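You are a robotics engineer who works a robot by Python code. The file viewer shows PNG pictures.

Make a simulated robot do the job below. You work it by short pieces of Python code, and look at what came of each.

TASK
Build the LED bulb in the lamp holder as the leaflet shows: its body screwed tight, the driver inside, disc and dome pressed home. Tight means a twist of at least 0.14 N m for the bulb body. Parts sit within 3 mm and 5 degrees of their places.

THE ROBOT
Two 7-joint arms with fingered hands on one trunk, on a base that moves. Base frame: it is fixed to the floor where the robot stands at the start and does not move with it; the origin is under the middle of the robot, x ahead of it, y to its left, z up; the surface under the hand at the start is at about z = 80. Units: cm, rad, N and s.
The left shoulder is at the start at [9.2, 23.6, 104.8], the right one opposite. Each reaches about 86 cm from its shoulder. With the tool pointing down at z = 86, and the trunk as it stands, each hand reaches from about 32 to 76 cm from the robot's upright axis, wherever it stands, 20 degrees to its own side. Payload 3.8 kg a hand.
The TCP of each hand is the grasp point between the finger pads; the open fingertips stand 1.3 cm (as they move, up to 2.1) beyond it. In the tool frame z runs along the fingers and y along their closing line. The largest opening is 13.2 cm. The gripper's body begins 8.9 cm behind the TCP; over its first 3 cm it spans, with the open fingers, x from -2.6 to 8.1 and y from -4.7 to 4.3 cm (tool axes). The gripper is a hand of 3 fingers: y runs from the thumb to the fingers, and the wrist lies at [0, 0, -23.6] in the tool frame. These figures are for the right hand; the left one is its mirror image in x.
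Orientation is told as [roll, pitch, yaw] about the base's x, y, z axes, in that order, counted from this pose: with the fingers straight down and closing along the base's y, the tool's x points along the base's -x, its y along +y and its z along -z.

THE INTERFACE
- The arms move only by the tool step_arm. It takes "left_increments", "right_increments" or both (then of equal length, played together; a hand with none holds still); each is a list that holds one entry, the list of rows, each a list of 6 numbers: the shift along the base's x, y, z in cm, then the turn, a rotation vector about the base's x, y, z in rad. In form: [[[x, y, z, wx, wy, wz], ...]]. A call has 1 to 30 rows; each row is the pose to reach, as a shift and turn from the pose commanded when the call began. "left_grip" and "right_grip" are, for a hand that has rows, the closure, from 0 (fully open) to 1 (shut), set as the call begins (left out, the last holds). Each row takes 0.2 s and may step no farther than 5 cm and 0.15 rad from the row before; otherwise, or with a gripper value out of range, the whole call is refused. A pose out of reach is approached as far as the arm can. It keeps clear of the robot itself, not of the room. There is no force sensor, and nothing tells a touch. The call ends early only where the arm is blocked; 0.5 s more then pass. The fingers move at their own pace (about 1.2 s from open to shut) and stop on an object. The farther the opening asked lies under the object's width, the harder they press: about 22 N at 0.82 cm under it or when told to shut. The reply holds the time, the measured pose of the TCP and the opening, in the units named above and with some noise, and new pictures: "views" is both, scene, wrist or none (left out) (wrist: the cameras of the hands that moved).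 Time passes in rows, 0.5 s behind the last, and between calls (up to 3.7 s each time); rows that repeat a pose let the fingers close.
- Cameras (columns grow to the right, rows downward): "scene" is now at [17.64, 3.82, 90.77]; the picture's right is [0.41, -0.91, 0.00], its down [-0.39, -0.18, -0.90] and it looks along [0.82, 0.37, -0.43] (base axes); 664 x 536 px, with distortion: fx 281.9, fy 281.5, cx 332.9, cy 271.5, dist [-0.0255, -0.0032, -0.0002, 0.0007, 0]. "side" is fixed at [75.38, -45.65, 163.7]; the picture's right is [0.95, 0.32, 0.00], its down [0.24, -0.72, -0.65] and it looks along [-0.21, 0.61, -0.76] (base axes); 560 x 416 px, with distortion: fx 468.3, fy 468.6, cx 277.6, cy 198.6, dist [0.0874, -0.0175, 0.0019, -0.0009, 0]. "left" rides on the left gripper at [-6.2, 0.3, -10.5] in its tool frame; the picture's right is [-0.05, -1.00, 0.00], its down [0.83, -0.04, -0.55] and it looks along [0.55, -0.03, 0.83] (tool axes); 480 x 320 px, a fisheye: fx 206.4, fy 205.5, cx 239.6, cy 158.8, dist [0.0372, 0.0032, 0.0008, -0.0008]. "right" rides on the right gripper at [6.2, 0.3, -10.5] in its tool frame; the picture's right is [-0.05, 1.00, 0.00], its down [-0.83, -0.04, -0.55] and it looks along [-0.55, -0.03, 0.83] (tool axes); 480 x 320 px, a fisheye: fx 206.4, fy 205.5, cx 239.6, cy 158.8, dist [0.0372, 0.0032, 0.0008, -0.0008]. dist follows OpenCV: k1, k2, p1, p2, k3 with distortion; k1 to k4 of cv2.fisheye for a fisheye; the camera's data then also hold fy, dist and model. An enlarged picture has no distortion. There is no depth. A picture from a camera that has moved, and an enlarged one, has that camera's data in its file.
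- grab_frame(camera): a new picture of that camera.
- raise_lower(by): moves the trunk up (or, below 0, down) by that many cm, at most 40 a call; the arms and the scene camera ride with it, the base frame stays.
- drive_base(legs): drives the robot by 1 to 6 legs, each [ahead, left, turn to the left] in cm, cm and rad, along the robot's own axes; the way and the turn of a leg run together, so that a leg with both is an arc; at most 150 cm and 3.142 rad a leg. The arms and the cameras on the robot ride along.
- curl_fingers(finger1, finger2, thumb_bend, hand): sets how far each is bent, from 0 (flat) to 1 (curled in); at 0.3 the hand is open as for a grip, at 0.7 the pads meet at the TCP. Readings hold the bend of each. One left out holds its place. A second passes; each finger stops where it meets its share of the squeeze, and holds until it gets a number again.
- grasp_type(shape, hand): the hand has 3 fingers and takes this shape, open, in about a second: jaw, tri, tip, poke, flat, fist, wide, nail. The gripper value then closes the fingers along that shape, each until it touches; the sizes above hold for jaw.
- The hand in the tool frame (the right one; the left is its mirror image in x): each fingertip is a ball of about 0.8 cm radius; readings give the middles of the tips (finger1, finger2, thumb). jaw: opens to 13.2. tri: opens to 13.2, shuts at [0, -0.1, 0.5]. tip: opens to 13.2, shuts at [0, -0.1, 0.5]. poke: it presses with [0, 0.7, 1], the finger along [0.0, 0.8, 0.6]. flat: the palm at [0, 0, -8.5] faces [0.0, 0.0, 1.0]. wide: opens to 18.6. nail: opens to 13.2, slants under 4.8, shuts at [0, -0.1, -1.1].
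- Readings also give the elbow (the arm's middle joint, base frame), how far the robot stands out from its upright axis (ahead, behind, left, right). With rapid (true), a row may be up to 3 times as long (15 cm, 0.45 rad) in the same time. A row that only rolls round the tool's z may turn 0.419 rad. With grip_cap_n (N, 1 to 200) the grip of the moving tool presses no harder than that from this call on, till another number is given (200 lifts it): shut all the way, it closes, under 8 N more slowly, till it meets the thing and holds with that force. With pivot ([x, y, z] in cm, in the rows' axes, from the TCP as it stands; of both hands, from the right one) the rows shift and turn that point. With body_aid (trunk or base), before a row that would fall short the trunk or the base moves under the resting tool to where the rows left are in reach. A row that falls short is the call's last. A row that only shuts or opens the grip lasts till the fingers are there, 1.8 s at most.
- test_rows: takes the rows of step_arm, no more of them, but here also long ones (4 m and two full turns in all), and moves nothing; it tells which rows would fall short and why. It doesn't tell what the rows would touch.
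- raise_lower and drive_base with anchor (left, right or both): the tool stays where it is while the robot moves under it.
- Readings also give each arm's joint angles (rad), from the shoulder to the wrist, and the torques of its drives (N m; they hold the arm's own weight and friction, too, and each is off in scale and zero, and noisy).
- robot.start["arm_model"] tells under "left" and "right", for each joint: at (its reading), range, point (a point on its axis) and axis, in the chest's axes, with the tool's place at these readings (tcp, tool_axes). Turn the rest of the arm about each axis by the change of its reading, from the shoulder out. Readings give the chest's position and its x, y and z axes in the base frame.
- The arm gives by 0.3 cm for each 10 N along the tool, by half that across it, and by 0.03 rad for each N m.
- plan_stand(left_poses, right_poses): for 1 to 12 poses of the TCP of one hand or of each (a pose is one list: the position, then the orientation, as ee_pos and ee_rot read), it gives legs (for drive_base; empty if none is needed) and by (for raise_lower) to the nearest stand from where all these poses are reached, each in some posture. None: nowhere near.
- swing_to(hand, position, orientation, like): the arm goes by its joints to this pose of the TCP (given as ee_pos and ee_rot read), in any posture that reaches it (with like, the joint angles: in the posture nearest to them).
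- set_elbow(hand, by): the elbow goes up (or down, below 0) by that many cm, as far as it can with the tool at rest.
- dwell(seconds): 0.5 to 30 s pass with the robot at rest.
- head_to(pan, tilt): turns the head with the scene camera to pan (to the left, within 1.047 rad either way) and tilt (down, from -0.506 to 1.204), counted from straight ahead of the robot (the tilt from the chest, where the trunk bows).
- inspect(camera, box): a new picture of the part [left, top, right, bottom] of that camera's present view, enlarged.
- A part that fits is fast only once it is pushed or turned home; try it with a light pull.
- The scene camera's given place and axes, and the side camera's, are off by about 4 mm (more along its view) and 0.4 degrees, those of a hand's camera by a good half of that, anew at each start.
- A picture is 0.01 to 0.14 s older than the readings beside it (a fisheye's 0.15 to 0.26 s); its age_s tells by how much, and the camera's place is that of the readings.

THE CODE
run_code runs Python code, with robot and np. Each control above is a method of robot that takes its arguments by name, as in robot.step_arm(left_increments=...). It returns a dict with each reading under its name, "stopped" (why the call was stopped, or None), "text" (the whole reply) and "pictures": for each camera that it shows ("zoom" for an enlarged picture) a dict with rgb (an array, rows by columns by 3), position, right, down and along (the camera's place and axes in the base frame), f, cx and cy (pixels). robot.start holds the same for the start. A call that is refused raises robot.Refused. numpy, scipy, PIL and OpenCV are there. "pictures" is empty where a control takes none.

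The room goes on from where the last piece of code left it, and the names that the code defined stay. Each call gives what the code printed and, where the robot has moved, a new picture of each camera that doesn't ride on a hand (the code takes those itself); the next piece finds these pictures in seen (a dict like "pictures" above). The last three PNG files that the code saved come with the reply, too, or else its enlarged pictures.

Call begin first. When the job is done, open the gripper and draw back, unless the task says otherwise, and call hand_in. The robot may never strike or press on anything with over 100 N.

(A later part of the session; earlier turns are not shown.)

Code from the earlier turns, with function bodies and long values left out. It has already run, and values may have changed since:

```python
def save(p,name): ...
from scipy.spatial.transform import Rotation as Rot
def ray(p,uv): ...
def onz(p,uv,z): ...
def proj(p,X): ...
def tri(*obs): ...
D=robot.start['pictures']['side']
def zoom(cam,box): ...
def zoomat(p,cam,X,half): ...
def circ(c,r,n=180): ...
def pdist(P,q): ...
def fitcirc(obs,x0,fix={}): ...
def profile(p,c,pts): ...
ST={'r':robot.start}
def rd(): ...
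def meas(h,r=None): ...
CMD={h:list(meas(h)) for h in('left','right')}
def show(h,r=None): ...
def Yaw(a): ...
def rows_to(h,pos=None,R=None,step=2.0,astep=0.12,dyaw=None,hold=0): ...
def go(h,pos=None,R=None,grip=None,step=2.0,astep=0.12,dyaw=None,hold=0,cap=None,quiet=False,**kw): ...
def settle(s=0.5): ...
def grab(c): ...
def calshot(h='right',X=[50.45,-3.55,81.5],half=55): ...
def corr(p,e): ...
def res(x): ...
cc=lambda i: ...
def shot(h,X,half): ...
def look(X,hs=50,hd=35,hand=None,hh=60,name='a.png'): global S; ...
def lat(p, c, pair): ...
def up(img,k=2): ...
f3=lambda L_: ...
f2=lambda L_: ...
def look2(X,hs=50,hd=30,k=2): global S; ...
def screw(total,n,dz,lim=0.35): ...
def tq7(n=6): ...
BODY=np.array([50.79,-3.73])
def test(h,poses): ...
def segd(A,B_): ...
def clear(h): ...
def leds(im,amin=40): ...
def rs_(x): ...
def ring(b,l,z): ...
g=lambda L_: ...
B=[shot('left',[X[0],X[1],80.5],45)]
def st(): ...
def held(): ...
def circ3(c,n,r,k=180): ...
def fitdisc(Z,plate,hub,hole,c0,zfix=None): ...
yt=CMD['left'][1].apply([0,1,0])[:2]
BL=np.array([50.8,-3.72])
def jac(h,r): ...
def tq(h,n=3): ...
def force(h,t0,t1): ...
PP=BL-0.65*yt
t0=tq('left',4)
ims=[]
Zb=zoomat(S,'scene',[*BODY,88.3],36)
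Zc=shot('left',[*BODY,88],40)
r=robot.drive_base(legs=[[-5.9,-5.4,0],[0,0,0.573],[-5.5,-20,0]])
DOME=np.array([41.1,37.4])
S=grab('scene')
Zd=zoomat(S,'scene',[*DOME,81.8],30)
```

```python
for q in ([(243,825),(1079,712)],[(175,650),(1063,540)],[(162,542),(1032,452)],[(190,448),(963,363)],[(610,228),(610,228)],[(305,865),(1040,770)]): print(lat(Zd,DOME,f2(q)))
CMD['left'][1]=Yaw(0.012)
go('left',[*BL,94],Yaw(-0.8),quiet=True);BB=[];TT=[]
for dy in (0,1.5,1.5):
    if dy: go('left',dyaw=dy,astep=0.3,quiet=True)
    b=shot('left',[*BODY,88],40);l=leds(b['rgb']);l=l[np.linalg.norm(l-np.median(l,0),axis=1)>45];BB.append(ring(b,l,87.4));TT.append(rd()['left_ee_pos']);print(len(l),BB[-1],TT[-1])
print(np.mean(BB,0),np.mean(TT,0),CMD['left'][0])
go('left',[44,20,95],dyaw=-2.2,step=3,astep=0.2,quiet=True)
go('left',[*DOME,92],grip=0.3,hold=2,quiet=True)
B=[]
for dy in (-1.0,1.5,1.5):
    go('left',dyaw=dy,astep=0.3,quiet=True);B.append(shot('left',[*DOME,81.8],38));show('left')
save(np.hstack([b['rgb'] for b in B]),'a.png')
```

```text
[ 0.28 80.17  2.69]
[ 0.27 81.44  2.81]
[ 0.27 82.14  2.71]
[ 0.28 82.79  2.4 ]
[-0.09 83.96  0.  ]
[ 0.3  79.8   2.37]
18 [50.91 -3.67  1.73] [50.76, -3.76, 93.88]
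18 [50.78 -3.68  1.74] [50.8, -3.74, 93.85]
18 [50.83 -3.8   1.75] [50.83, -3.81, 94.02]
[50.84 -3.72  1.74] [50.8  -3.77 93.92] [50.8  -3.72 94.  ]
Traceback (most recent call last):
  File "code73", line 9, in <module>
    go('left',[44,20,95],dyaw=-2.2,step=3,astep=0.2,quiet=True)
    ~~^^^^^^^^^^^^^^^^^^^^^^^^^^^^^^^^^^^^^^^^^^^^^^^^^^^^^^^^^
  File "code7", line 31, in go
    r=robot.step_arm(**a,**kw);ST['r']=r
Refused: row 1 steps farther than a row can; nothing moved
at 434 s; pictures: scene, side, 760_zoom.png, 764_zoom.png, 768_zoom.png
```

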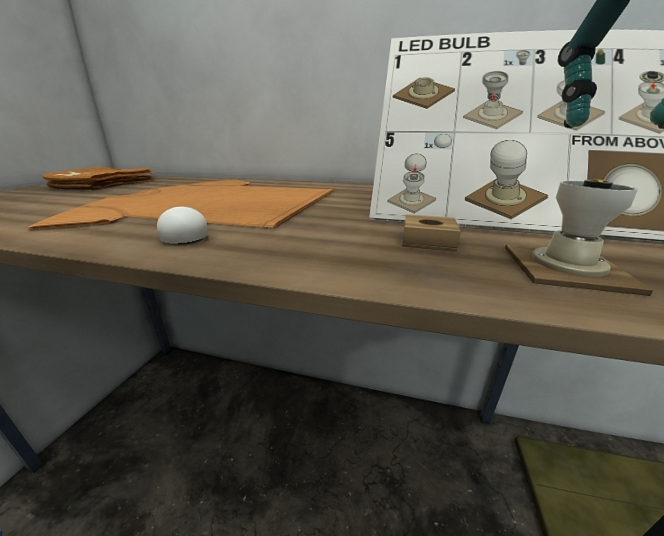

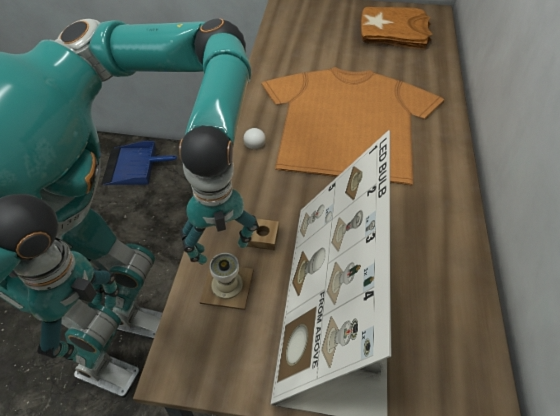

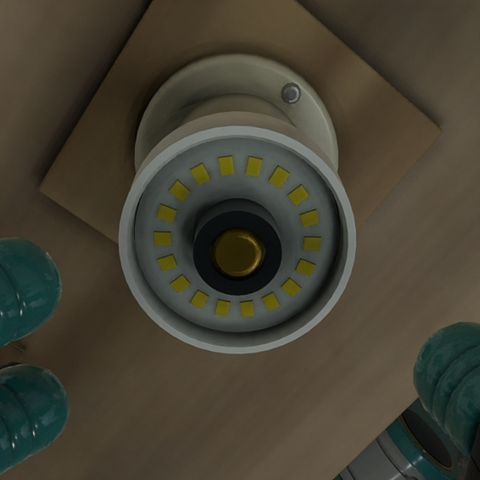

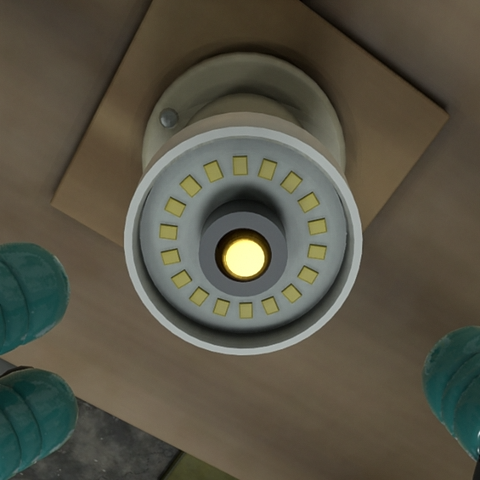

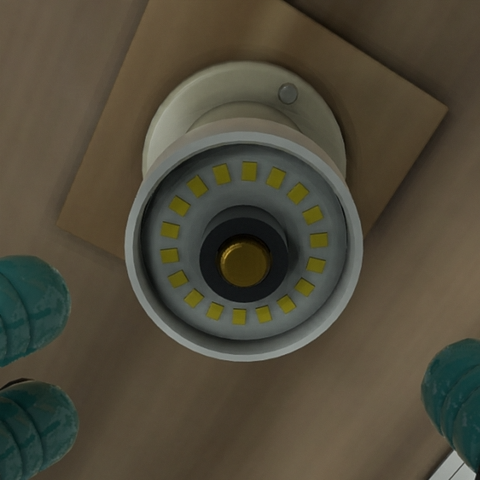

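```python
BL=np.array([50.85,-3.70])
go('left',[44,20,95],dyaw=-2.2,step=3,astep=0.13,quiet=True)
go('left',[*DOME,92],grip=0.3,hold=2,quiet=True)
B=[]
for dy in (-1.0,1.5,1.5):
    go('left',dyaw=dy,astep=0.3,quiet=True);B.append(shot('left',[*DOME,81.8],38));show('left')
save(np.hstack([b['rgb'] for b in B]),'a.png')
```

```text
left t 441.8 pos [41.08 37.28 91.79] rot [-0.002, -0.007, -1.001] w 9.08 q [ 1.69  1.82 -0.95  2.14 -1.25  1.6  -1.79] tq [ 6.72  5.14  5.99 -1.27  0.04  0.02  0.02] stop None
left t 443.7 pos [41.08 37.32 91.83] rot [-0.004, -0.007, 0.497] w 9.08 q [ 1.7   1.83 -0.96  2.15 -1.26  1.59 -0.29] tq [ 6.92  5.09  6.07 -1.12  0.04  0.08 -0.07] stop None
left t 445.6 pos [41.07 37.33 91.76] rot [-0.006, -0.007, 1.996] w 9.08 q [ 1.82  1.83 -1.09  2.15 -1.26  1.6   1.22] tq [ 6.    3.96  6.03 -1.1   0.05  0.1  -0.06] stop None
at 446 s; pictures: scene, side, a.png
```

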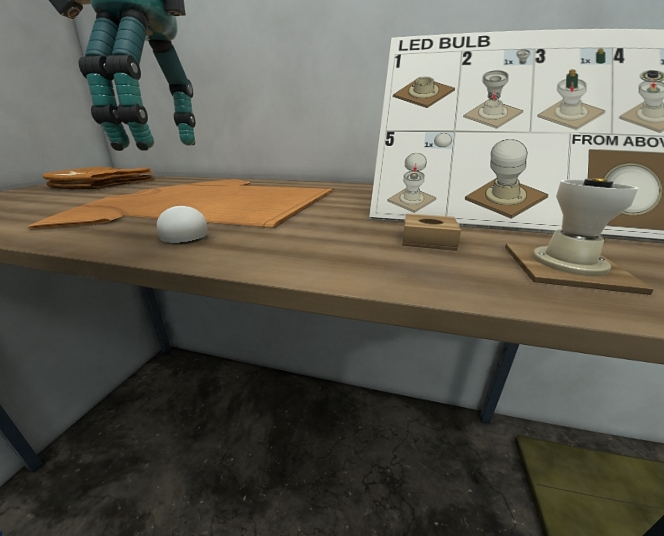

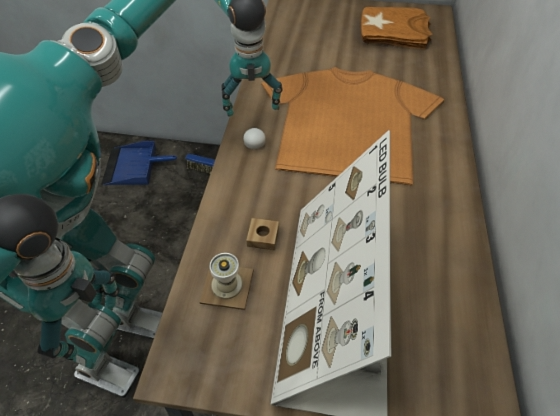

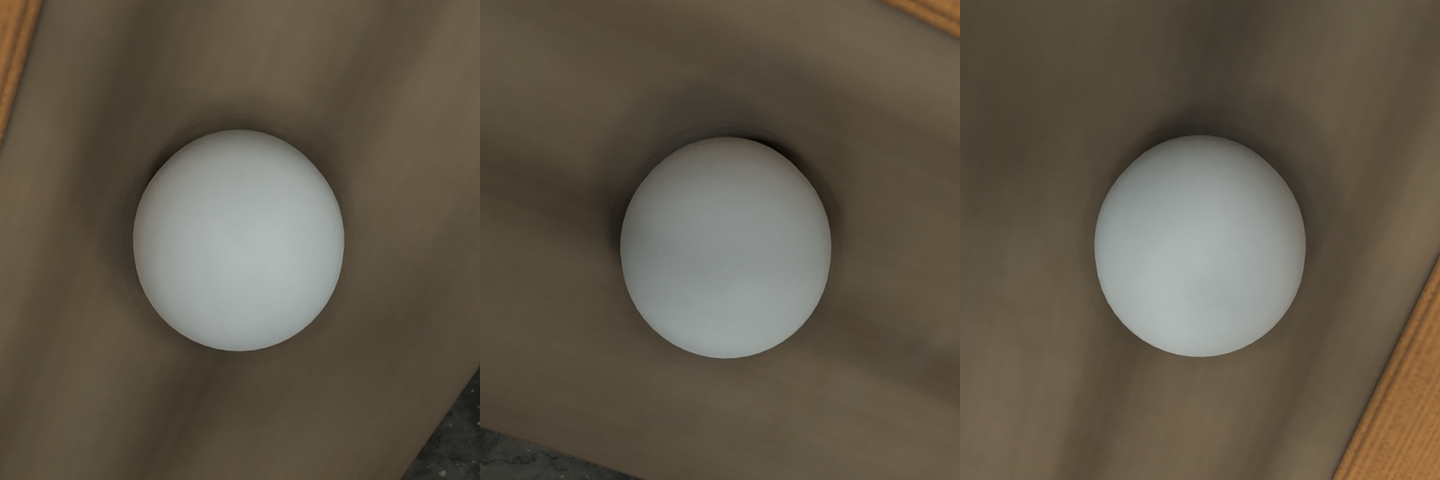

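```python
cs=[(239,240),(246,247.5),(240,246)]
print(tri(*zip(B,cs)));Xs=np.array([onz(b,c,81.6) for b,c in zip(B,cs)]);print(Xs)
DOME=Xs.mean(0)[:2]
CMD['left'][1]=CMD['left'][1]*Rot.from_euler('xyz',[-0.004,-0.006,0]);CMD['left'][0]+=np.array([-0.02,-0.06,-0.13])
go('left',R=Yaw(0.94),astep=0.14,quiet=True)
yt=CMD['left'][1].apply([0,1,0])[:2];T=DOME-0.03*yt
go('left',[*T,86.5],grip=0.4,step=1.5,hold=1,quiet=True)
L=look([*DOME,82.5],hs=45,hd=30,hand='left',hh=60,name='b.png')
```

```text
(array([41.15, 37.37, 80.76]), array([0.09, 0.06, 0.05]))
[[41.37 37.2  81.6 ]
 [41.32 37.45 81.6 ]
 [40.98 37.6  81.6 ]]
at 449 s; pictures: scene, side, b.png
```

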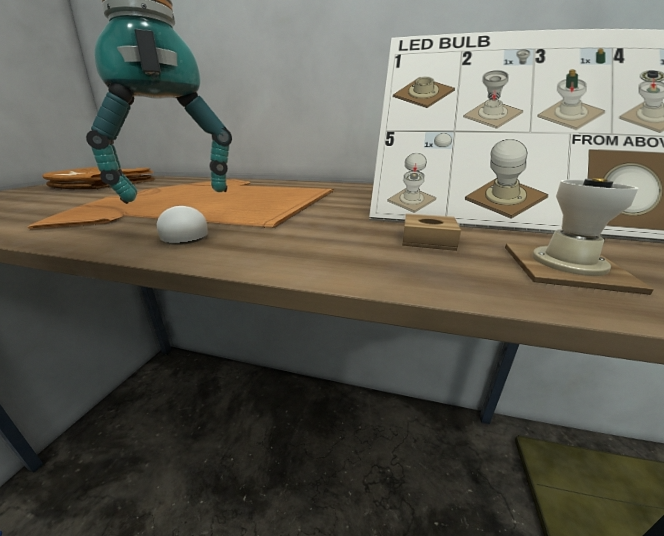

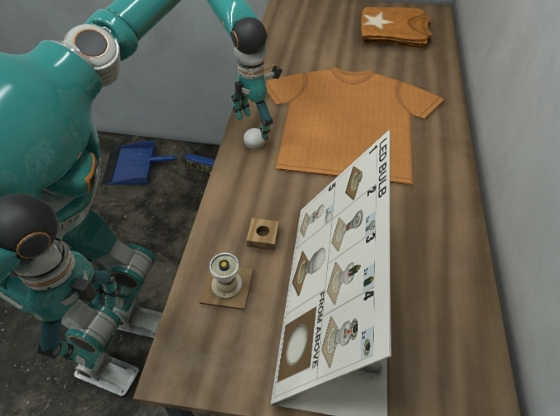

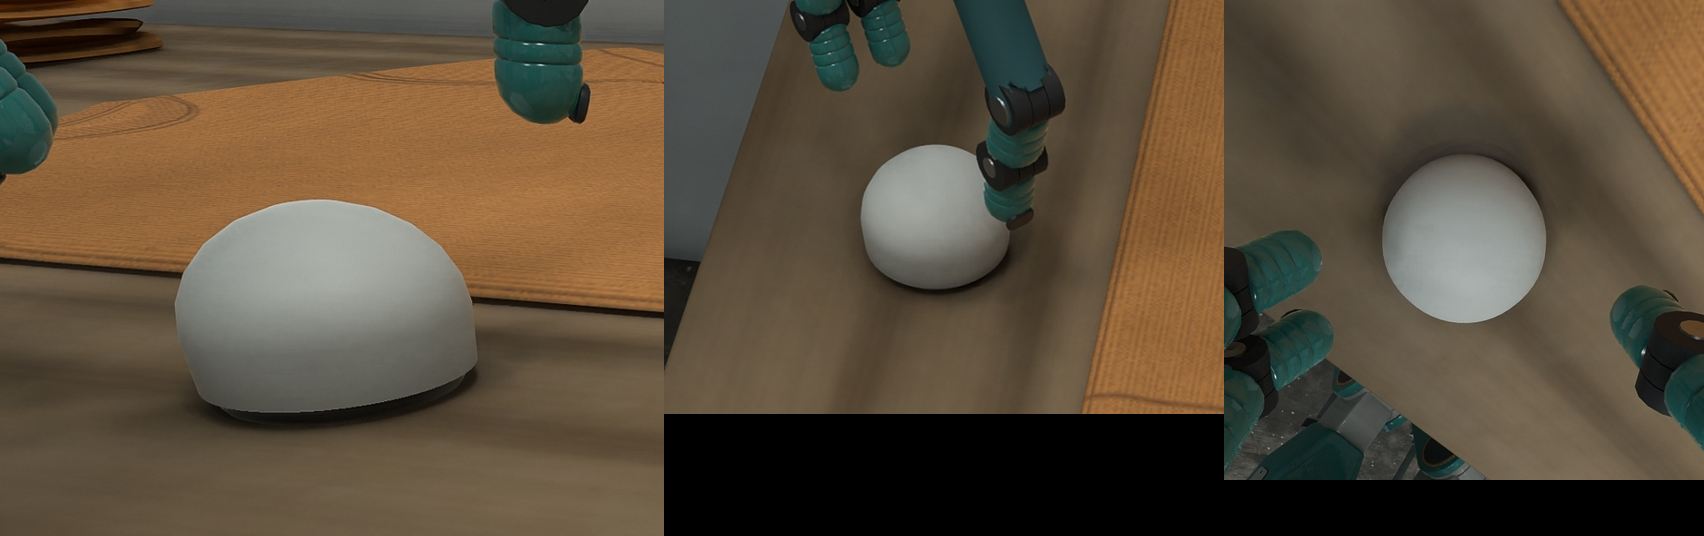

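```python
DOME=np.array([41.15,37.37]);T=DOME-0.03*yt
go('left',[*T,81.85],step=0.8,hold=1)
go('left',grip=0.52,hold=3);st()
L=look([*DOME,82],hs=45,hd=30,hand='left',hh=70)
```

```text
left t 450.5 pos [41.09 37.34 81.87] rot [-0.001, 0.002, 0.941] w 7.88 q [ 1.55  1.78 -1.12  2.2  -1.46  1.35  0.19] tq [ 6.29  6.28  5.8   0.18 -0.04  0.02  0.01] stop None
left t 452.1 pos [41.09 37.34 81.85] rot [-0.001, 0.0, 0.941] w 6.28 q [ 1.55  1.78 -1.12  2.2  -1.46  1.35  0.19] tq [ 6.49  6.93  5.99 -0.1   0.08  0.07 -0.01] stop None
6.28 [[-1.26, 3.96, 0.55], [1.15, 3.97, 0.51], [-0.07, -3.99, 0.39]]
at 452 s; pictures: scene, side, a.png
```

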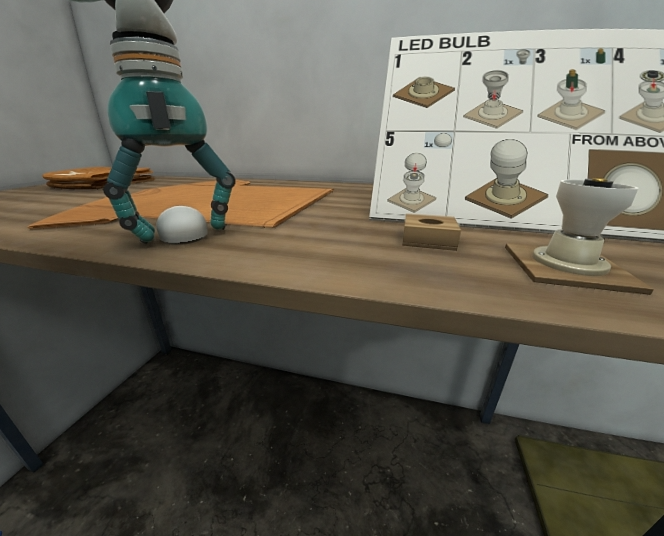

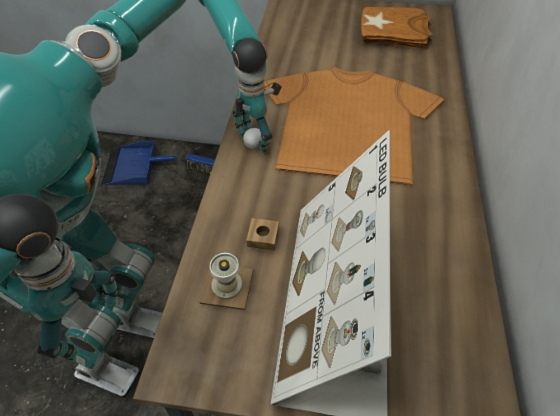

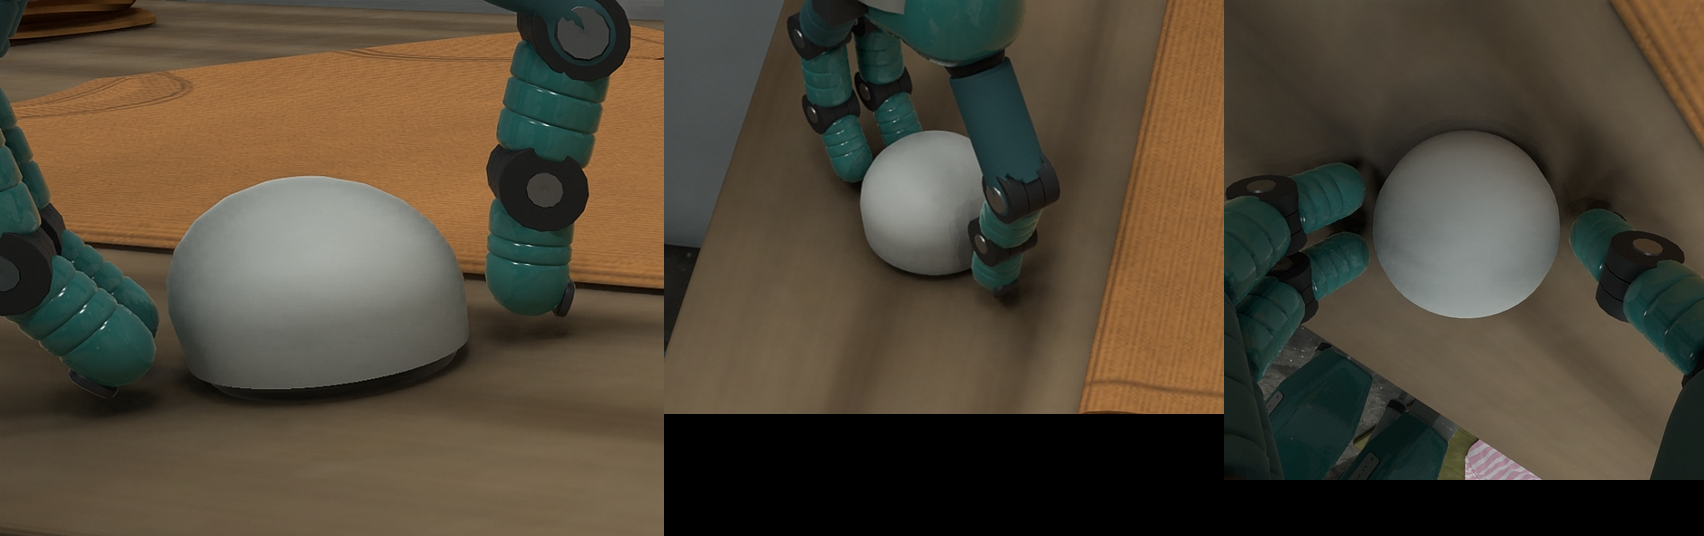

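```python
r=go('left',grip=1.0,cap=10,hold=7);st()
go('left',[*T,83],step=0.4,hold=1);st()
settle(2);st()
L=look([*DOME,83],hs=45,hd=30,hand='left',hh=70)
```

```text
left t 454.3 pos [41.08 37.34 81.84] rot [-0.001, -0.001, 0.942] w 4.7 q [ 1.55  1.78 -1.12  2.2  -1.46  1.35  0.19] tq [ 6.66  6.77  5.89 -0.35  0.05  0.07 -0.02] stop None
4.7 [[-1.27, 3.2, 0.55], [1.18, 3.1, 0.52], [0.0, -3.13, 0.36]]
left t 455.2 pos [41.15 37.36 83.06] rot [-0.001, -0.001, 0.942] w 4.7 q [ 1.57  1.79 -1.1   2.2  -1.43  1.38  0.18] tq [ 6.77  6.64  6.03 -0.84  0.06  0.13 -0.04] stop None
4.7 [[-1.27, 3.2, 0.55], [1.18, 3.1, 0.52], [0.0, -3.13, 0.36]]
4.7 [[-1.27, 3.2, 0.55], [1.18, 3.1, 0.52], [0.0, -3.13, 0.36]]
at 457 s; pictures: scene, side, a.png
```

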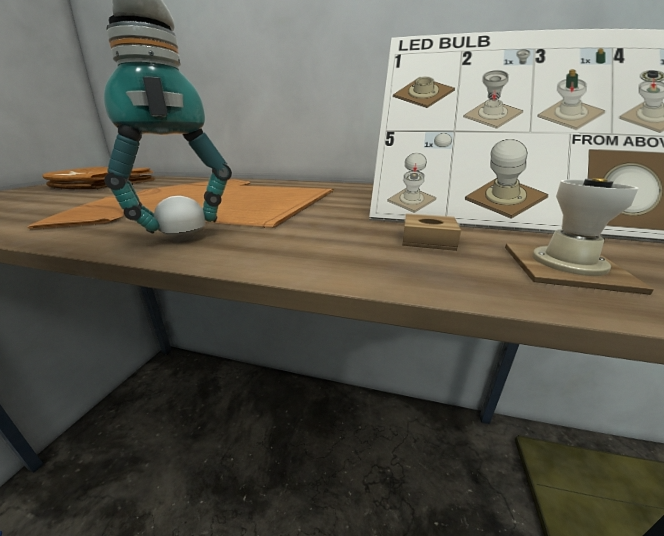

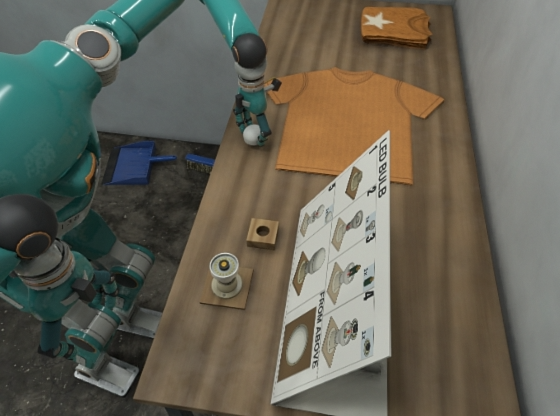

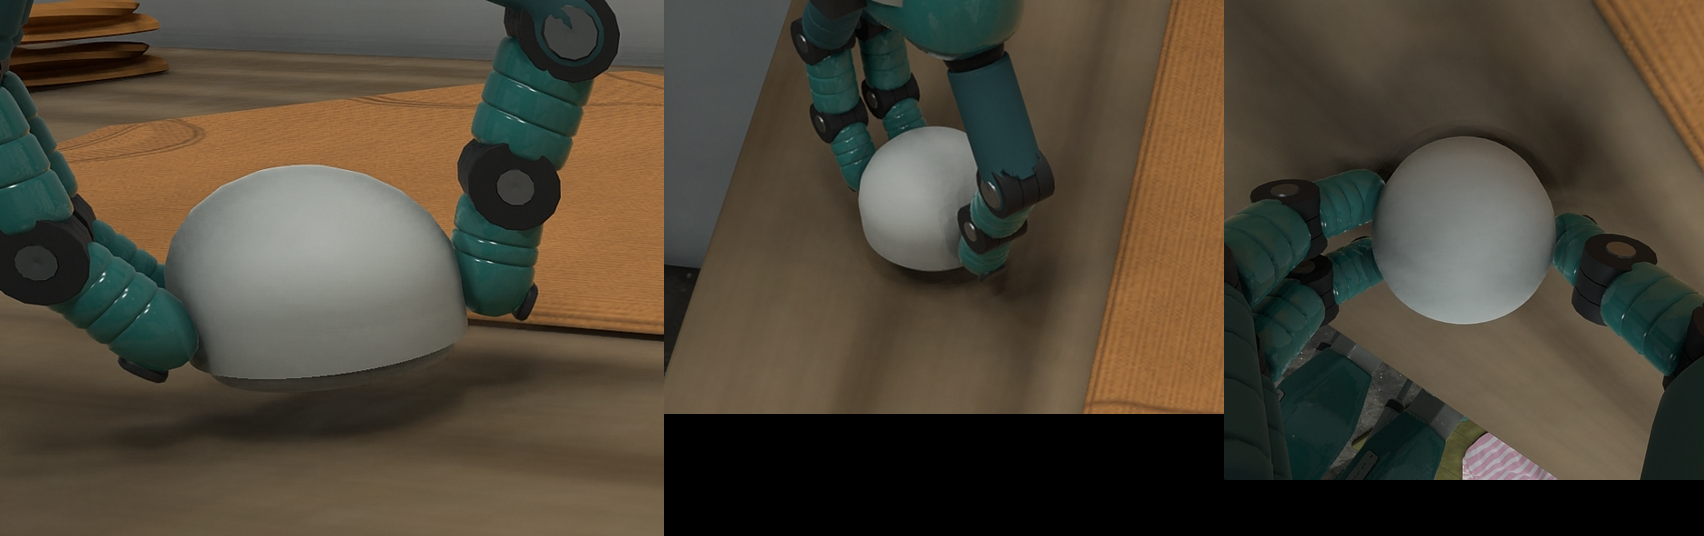

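```python
go('left',[45,22,84.5],step=1.5,quiet=True);assert rd()['left_gripper_width']>4
go('left',[47,12,92],step=1.5,quiet=True);assert rd()['left_gripper_width']>4
go('left',[*BL,92],Yaw(-0.23),step=1.5,quiet=True);clear('left')
go('left',[*BL,90.6],step=0.5,hold=1)
ST['r']=robot.head_to(pan=-0.15,tilt=0.3)
W=[]
for dy in (0,1.57):
    if dy: go('left',dyaw=dy,astep=0.15,quiet=True)
    r=settle();show('left');st();S=grab('scene');W.append((r,zoomat(S,'scene',[*BL,89],36),zoomat(D,'side',[*BL,89],28)))
save(up(W[0][1]['rgb']),'a.png');save(up(W[1][1]['rgb']),'b.png');save(np.hstack([up(w[2]['rgb'],1.5) for w in W]),'c.png')
```

```text
elbow [ 41.6   24.35 110.4 ] forearm-edge 28.7 forearm-top 28.5 hand-edge 27.2
left t 465.8 pos [50.92 -3.75 90.5 ] rot [-0.001, -0.002, -0.231] w 4.71 q [ 2.14  0.49 -1.18  1.39 -1.5   1.72 -0.44] tq [15.87  3.96  6.33  0.61  0.02  0.05  0.  ] stop None
left t 467.7 pos [50.91 -3.75 90.52] rot [-0.002, -0.002, -0.231] w 4.71 q [ 2.14  0.49 -1.18  1.39 -1.5   1.72 -0.44] tq [16.09  4.18  6.51  0.38  0.02  0.09 -0.01] stop None
4.71 [[-1.18, 3.06, 0.5], [1.18, 3.1, 0.52], [0.0, -3.13, 0.36]]
left t 470.8 pos [50.94 -3.69 90.59] rot [-0.002, 0.0, 1.338] w 4.71 q [ 2.16  0.5  -1.21  1.39 -1.48  1.7   1.13] tq [15.94  4.13  6.57 -0.01  0.07  0.12 -0.09] stop None
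4.71 [[-1.18, 3.06, 0.5], [1.18, 3.1, 0.52], [0.0, -3.13, 0.36]]
at 471 s; pictures: scene, side, a.png, b.png, c.png
```

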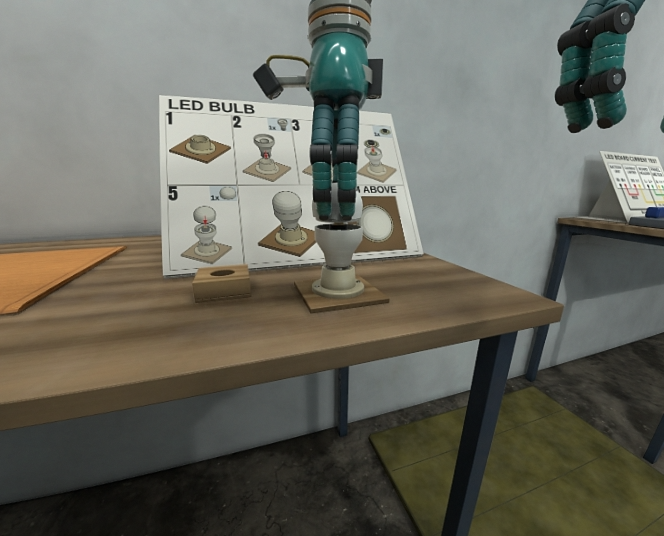

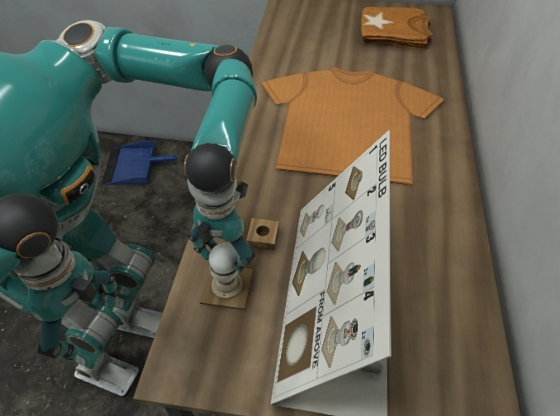

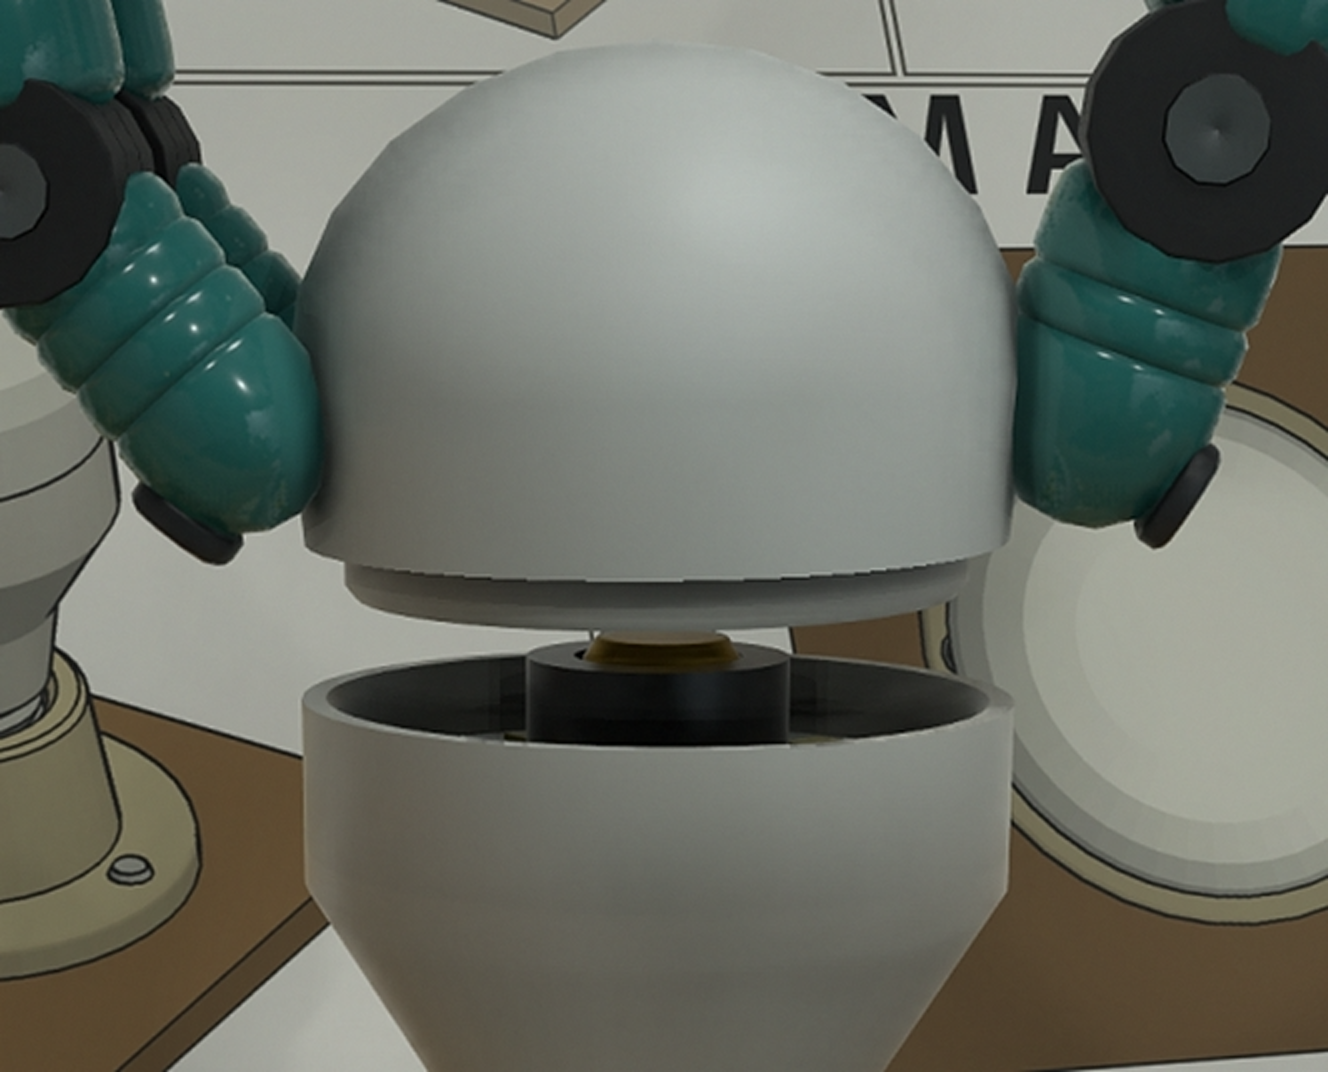

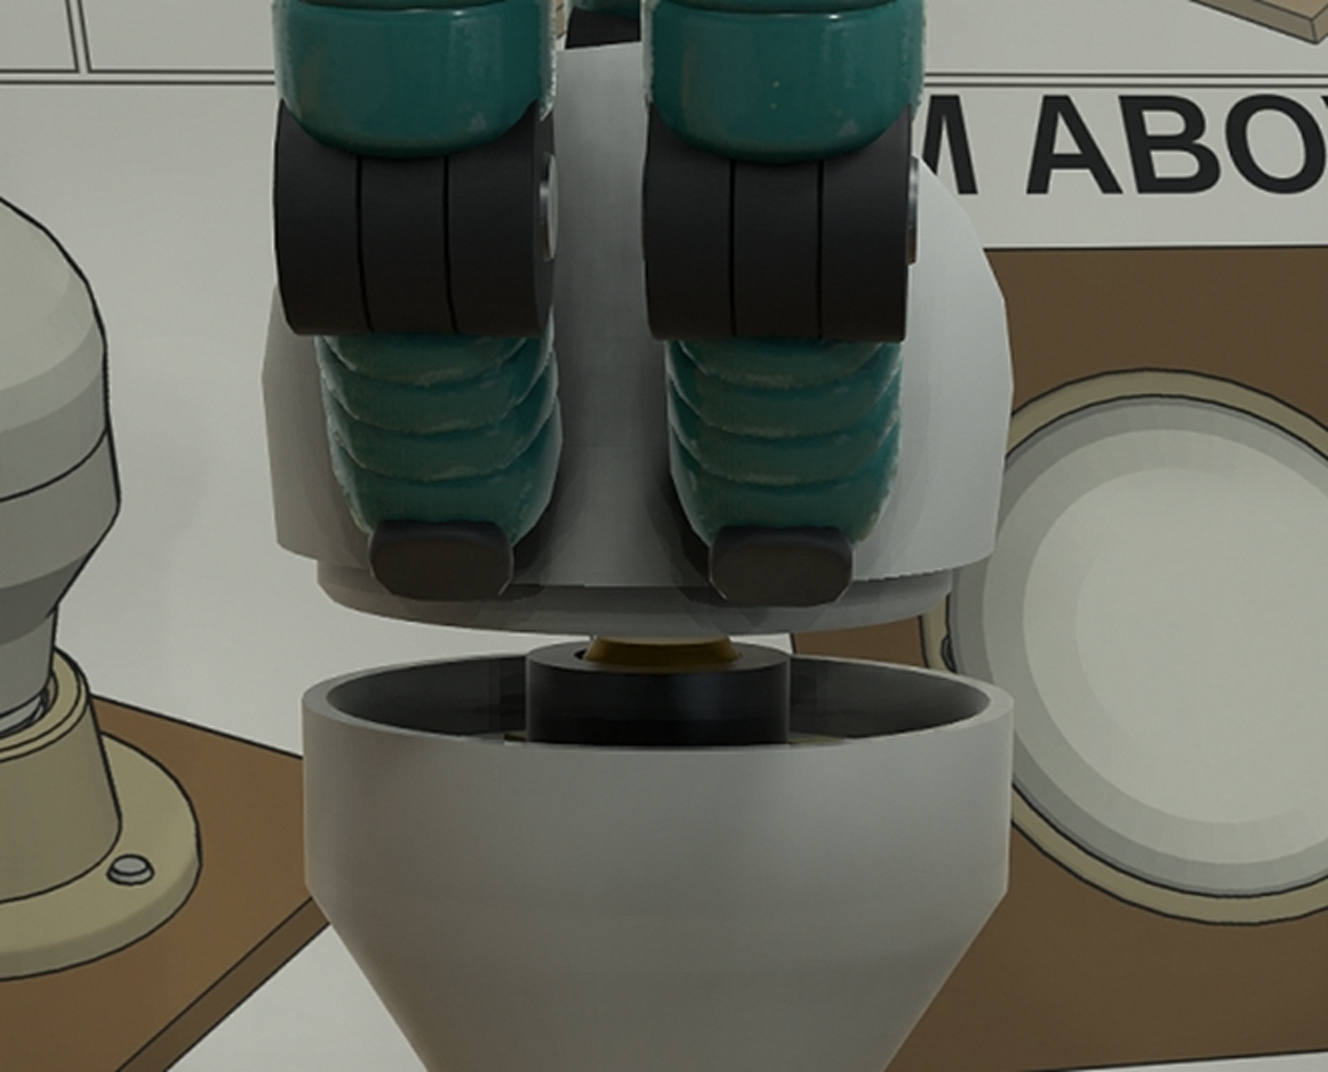

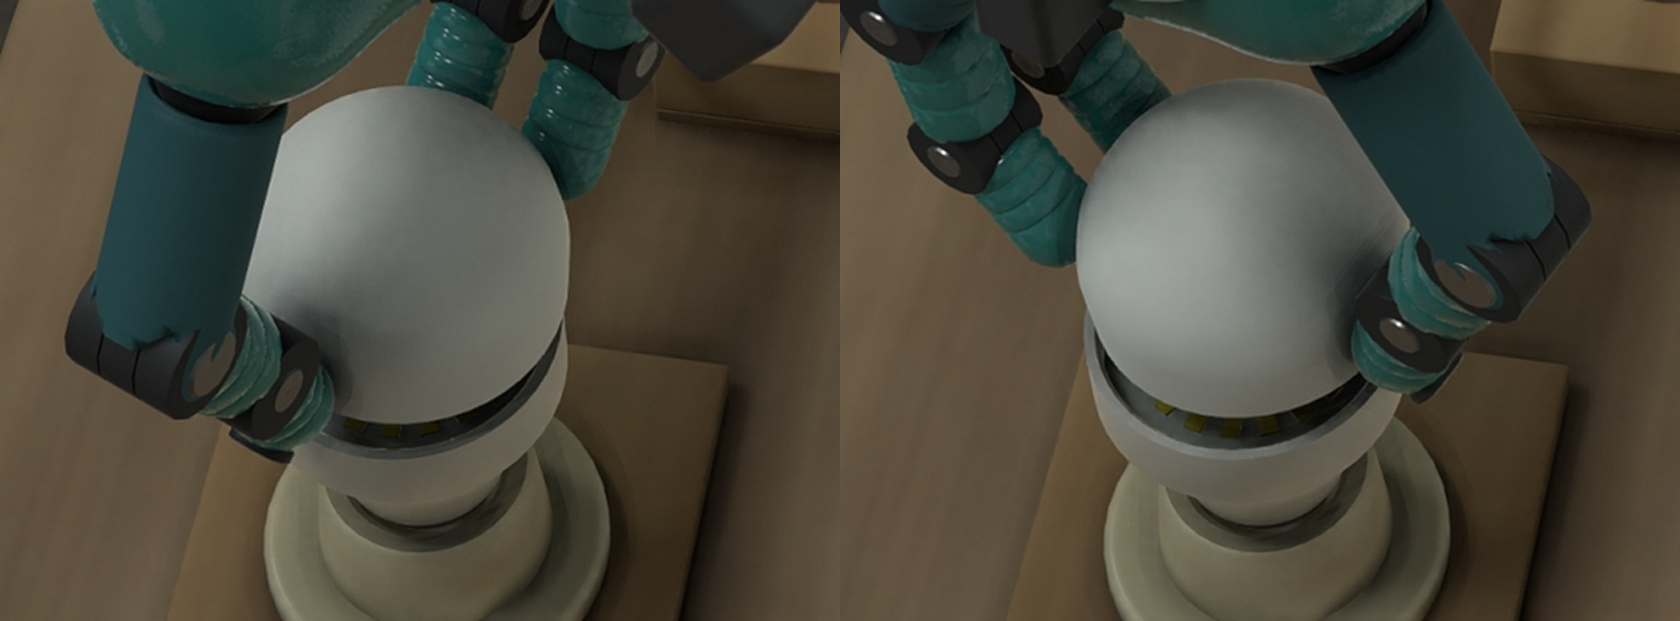

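```python
PM=BL+np.array([-0.05,0.01])
go('left',[*PM,90.6],dyaw=-1.57,astep=0.14,quiet=True)
go('left',[*PM,90.0],step=0.3,hold=1,quiet=True);t0=tq('left',4)
S=grab('scene');ims=[zoomat(S,'scene',[*BL,88.6],30)['rgb']]
for z in (89.7,89.5,89.3):
    go('left',[*PM,z],step=0.2,quiet=True);t1=tq('left',3);F=force('left',t0,t1)
    print(z,rd()['left_ee_pos'],'F',F);st()
    S=grab('scene');ims.append(zoomat(S,'scene',[*BL,88.6],30)['rgb'])
save(np.vstack([np.hstack(ims[:2]),np.hstack(ims[2:4])]),'a.png')
save(up(zoomat(D,'side',[*BL,88.6],26)['rgb']),'b.png')
```

```text
89.7 [50.78, -3.67, 89.86] F [0.09 0.14 1.81]
4.76 [[-1.18, 3.06, 0.5], [1.25, 3.03, 0.53], [-0.01, -3.26, 0.34]]
89.5 [50.8, -3.68, 89.81] F [-0.37  0.49  4.24]
4.76 [[-1.18, 3.06, 0.5], [1.25, 3.03, 0.53], [-0.01, -3.26, 0.34]]
89.3 [50.85, -3.82, 89.69] F [0.2  0.7  6.27]
4.76 [[-1.18, 3.06, 0.5], [1.25, 3.03, 0.53], [-0.01, -3.26, 0.34]]
at 482 s; pictures: scene, side, a.png, b.png
```

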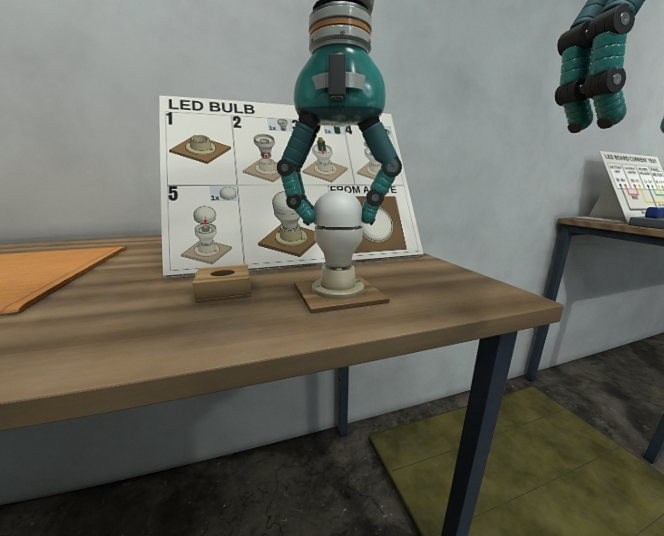

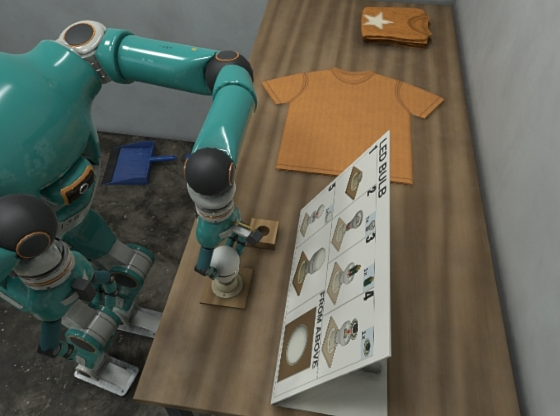

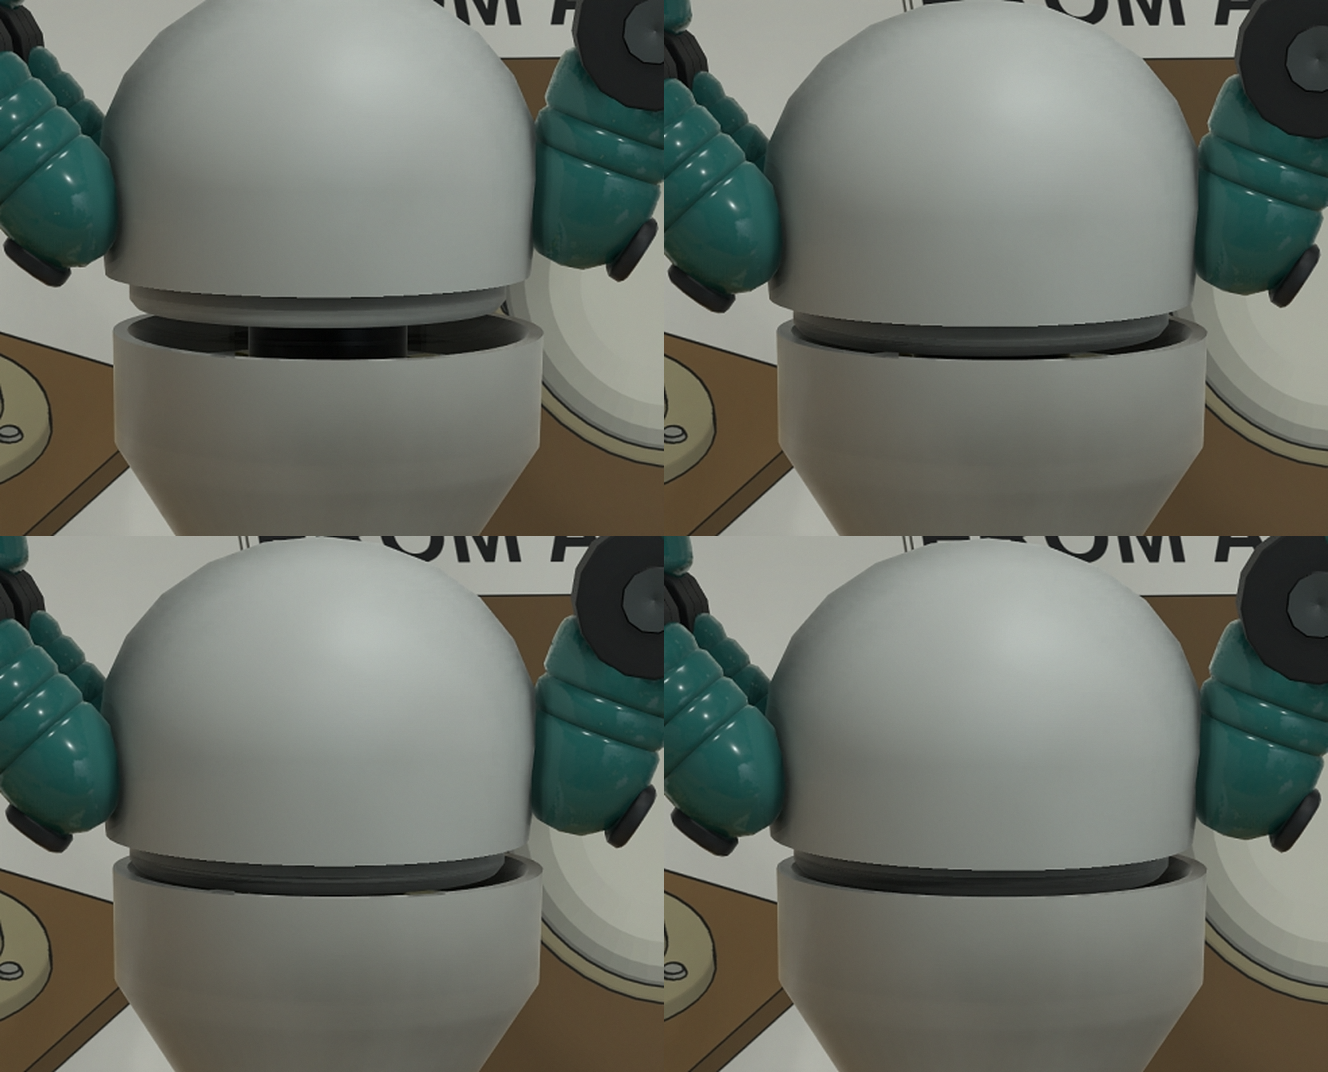

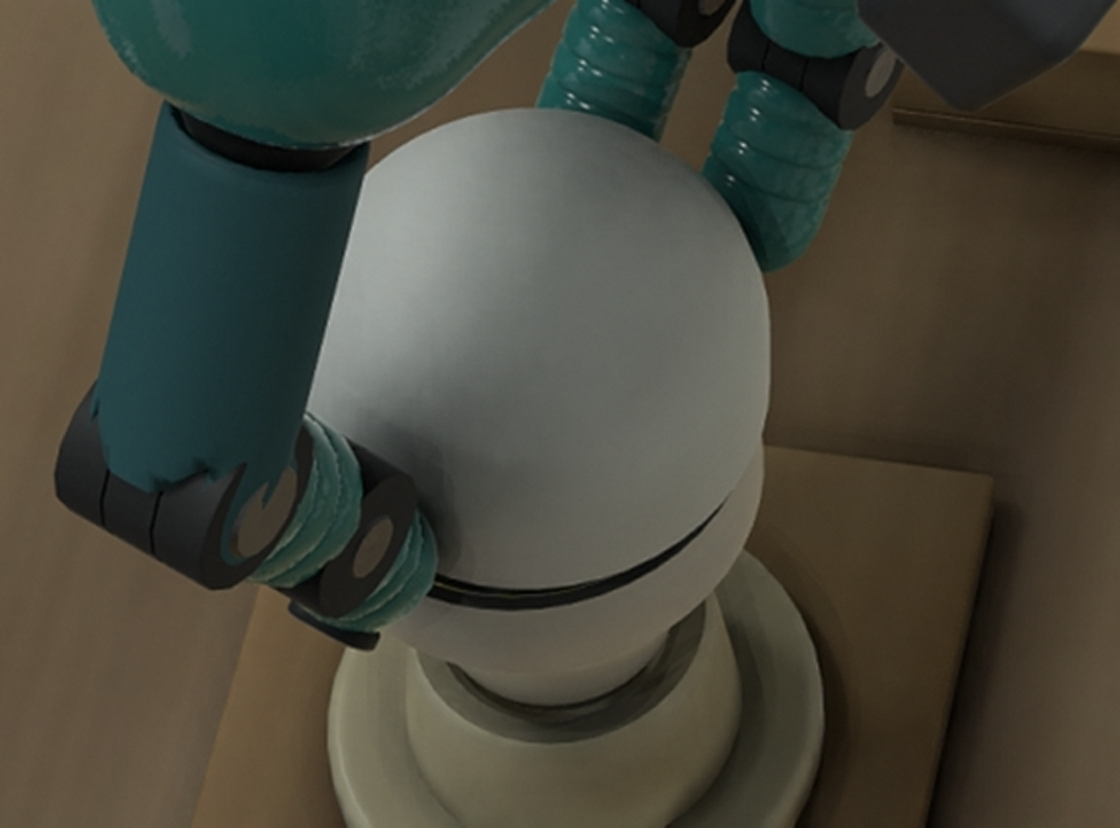

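```python
go('left',[*PM,90.05],step=0.3,hold=1,quiet=True)
PM=PM-0.15*np.array([0.23,0.97])
go('left',[*PM,90.05],hold=2);t0=tq('left',4)
S=grab('scene');ims=[zoomat(S,'scene',[*BL,88.6],30)['rgb']]
for z in (89.7,89.45,89.2):
    go('left',[*PM,z],step=0.2,quiet=True);t1=tq('left',3);F=force('left',t0,t1)
    print(z,rd()['left_ee_pos'],'F',F);st()
    S=grab('scene');ims.append(zoomat(S,'scene',[*BL,88.6],30)['rgb'])
save(np.vstack([np.hstack(ims[:2]),np.hstack(ims[2:4])]),'a.png')
save(up(zoomat(D,'side',[*BL,88.6],26)['rgb']),'b.png')
```

```text
left t 483.7 pos [50.83 -3.73 90.11] rot [-0.001, -0.001, -0.227] w 4.76 q [ 2.13  0.49 -1.18  1.4  -1.51  1.72 -0.43] tq [16.66  3.76  6.48  0.2   0.03  0.07 -0.01] stop None
89.7 [50.79, -3.92, 89.67] F [0.11 0.27 0.57]
4.76 [[-1.18, 3.06, 0.5], [1.25, 3.03, 0.53], [-0.01, -3.26, 0.34]]
89.45 [50.66, -3.95, 89.64] F [-0.28  0.52  4.58]
4.73 [[-1.18, 3.06, 0.5], [1.25, 3.03, 0.53], [-0.02, -3.2, 0.39]]
89.2 [50.65, -3.95, 89.61] F [-0.3   0.79  6.44]
4.73 [[-1.18, 3.06, 0.5], [1.25, 3.03, 0.53], [-0.02, -3.2, 0.39]]
at 492 s; pictures: scene, side, a.png, b.png
```

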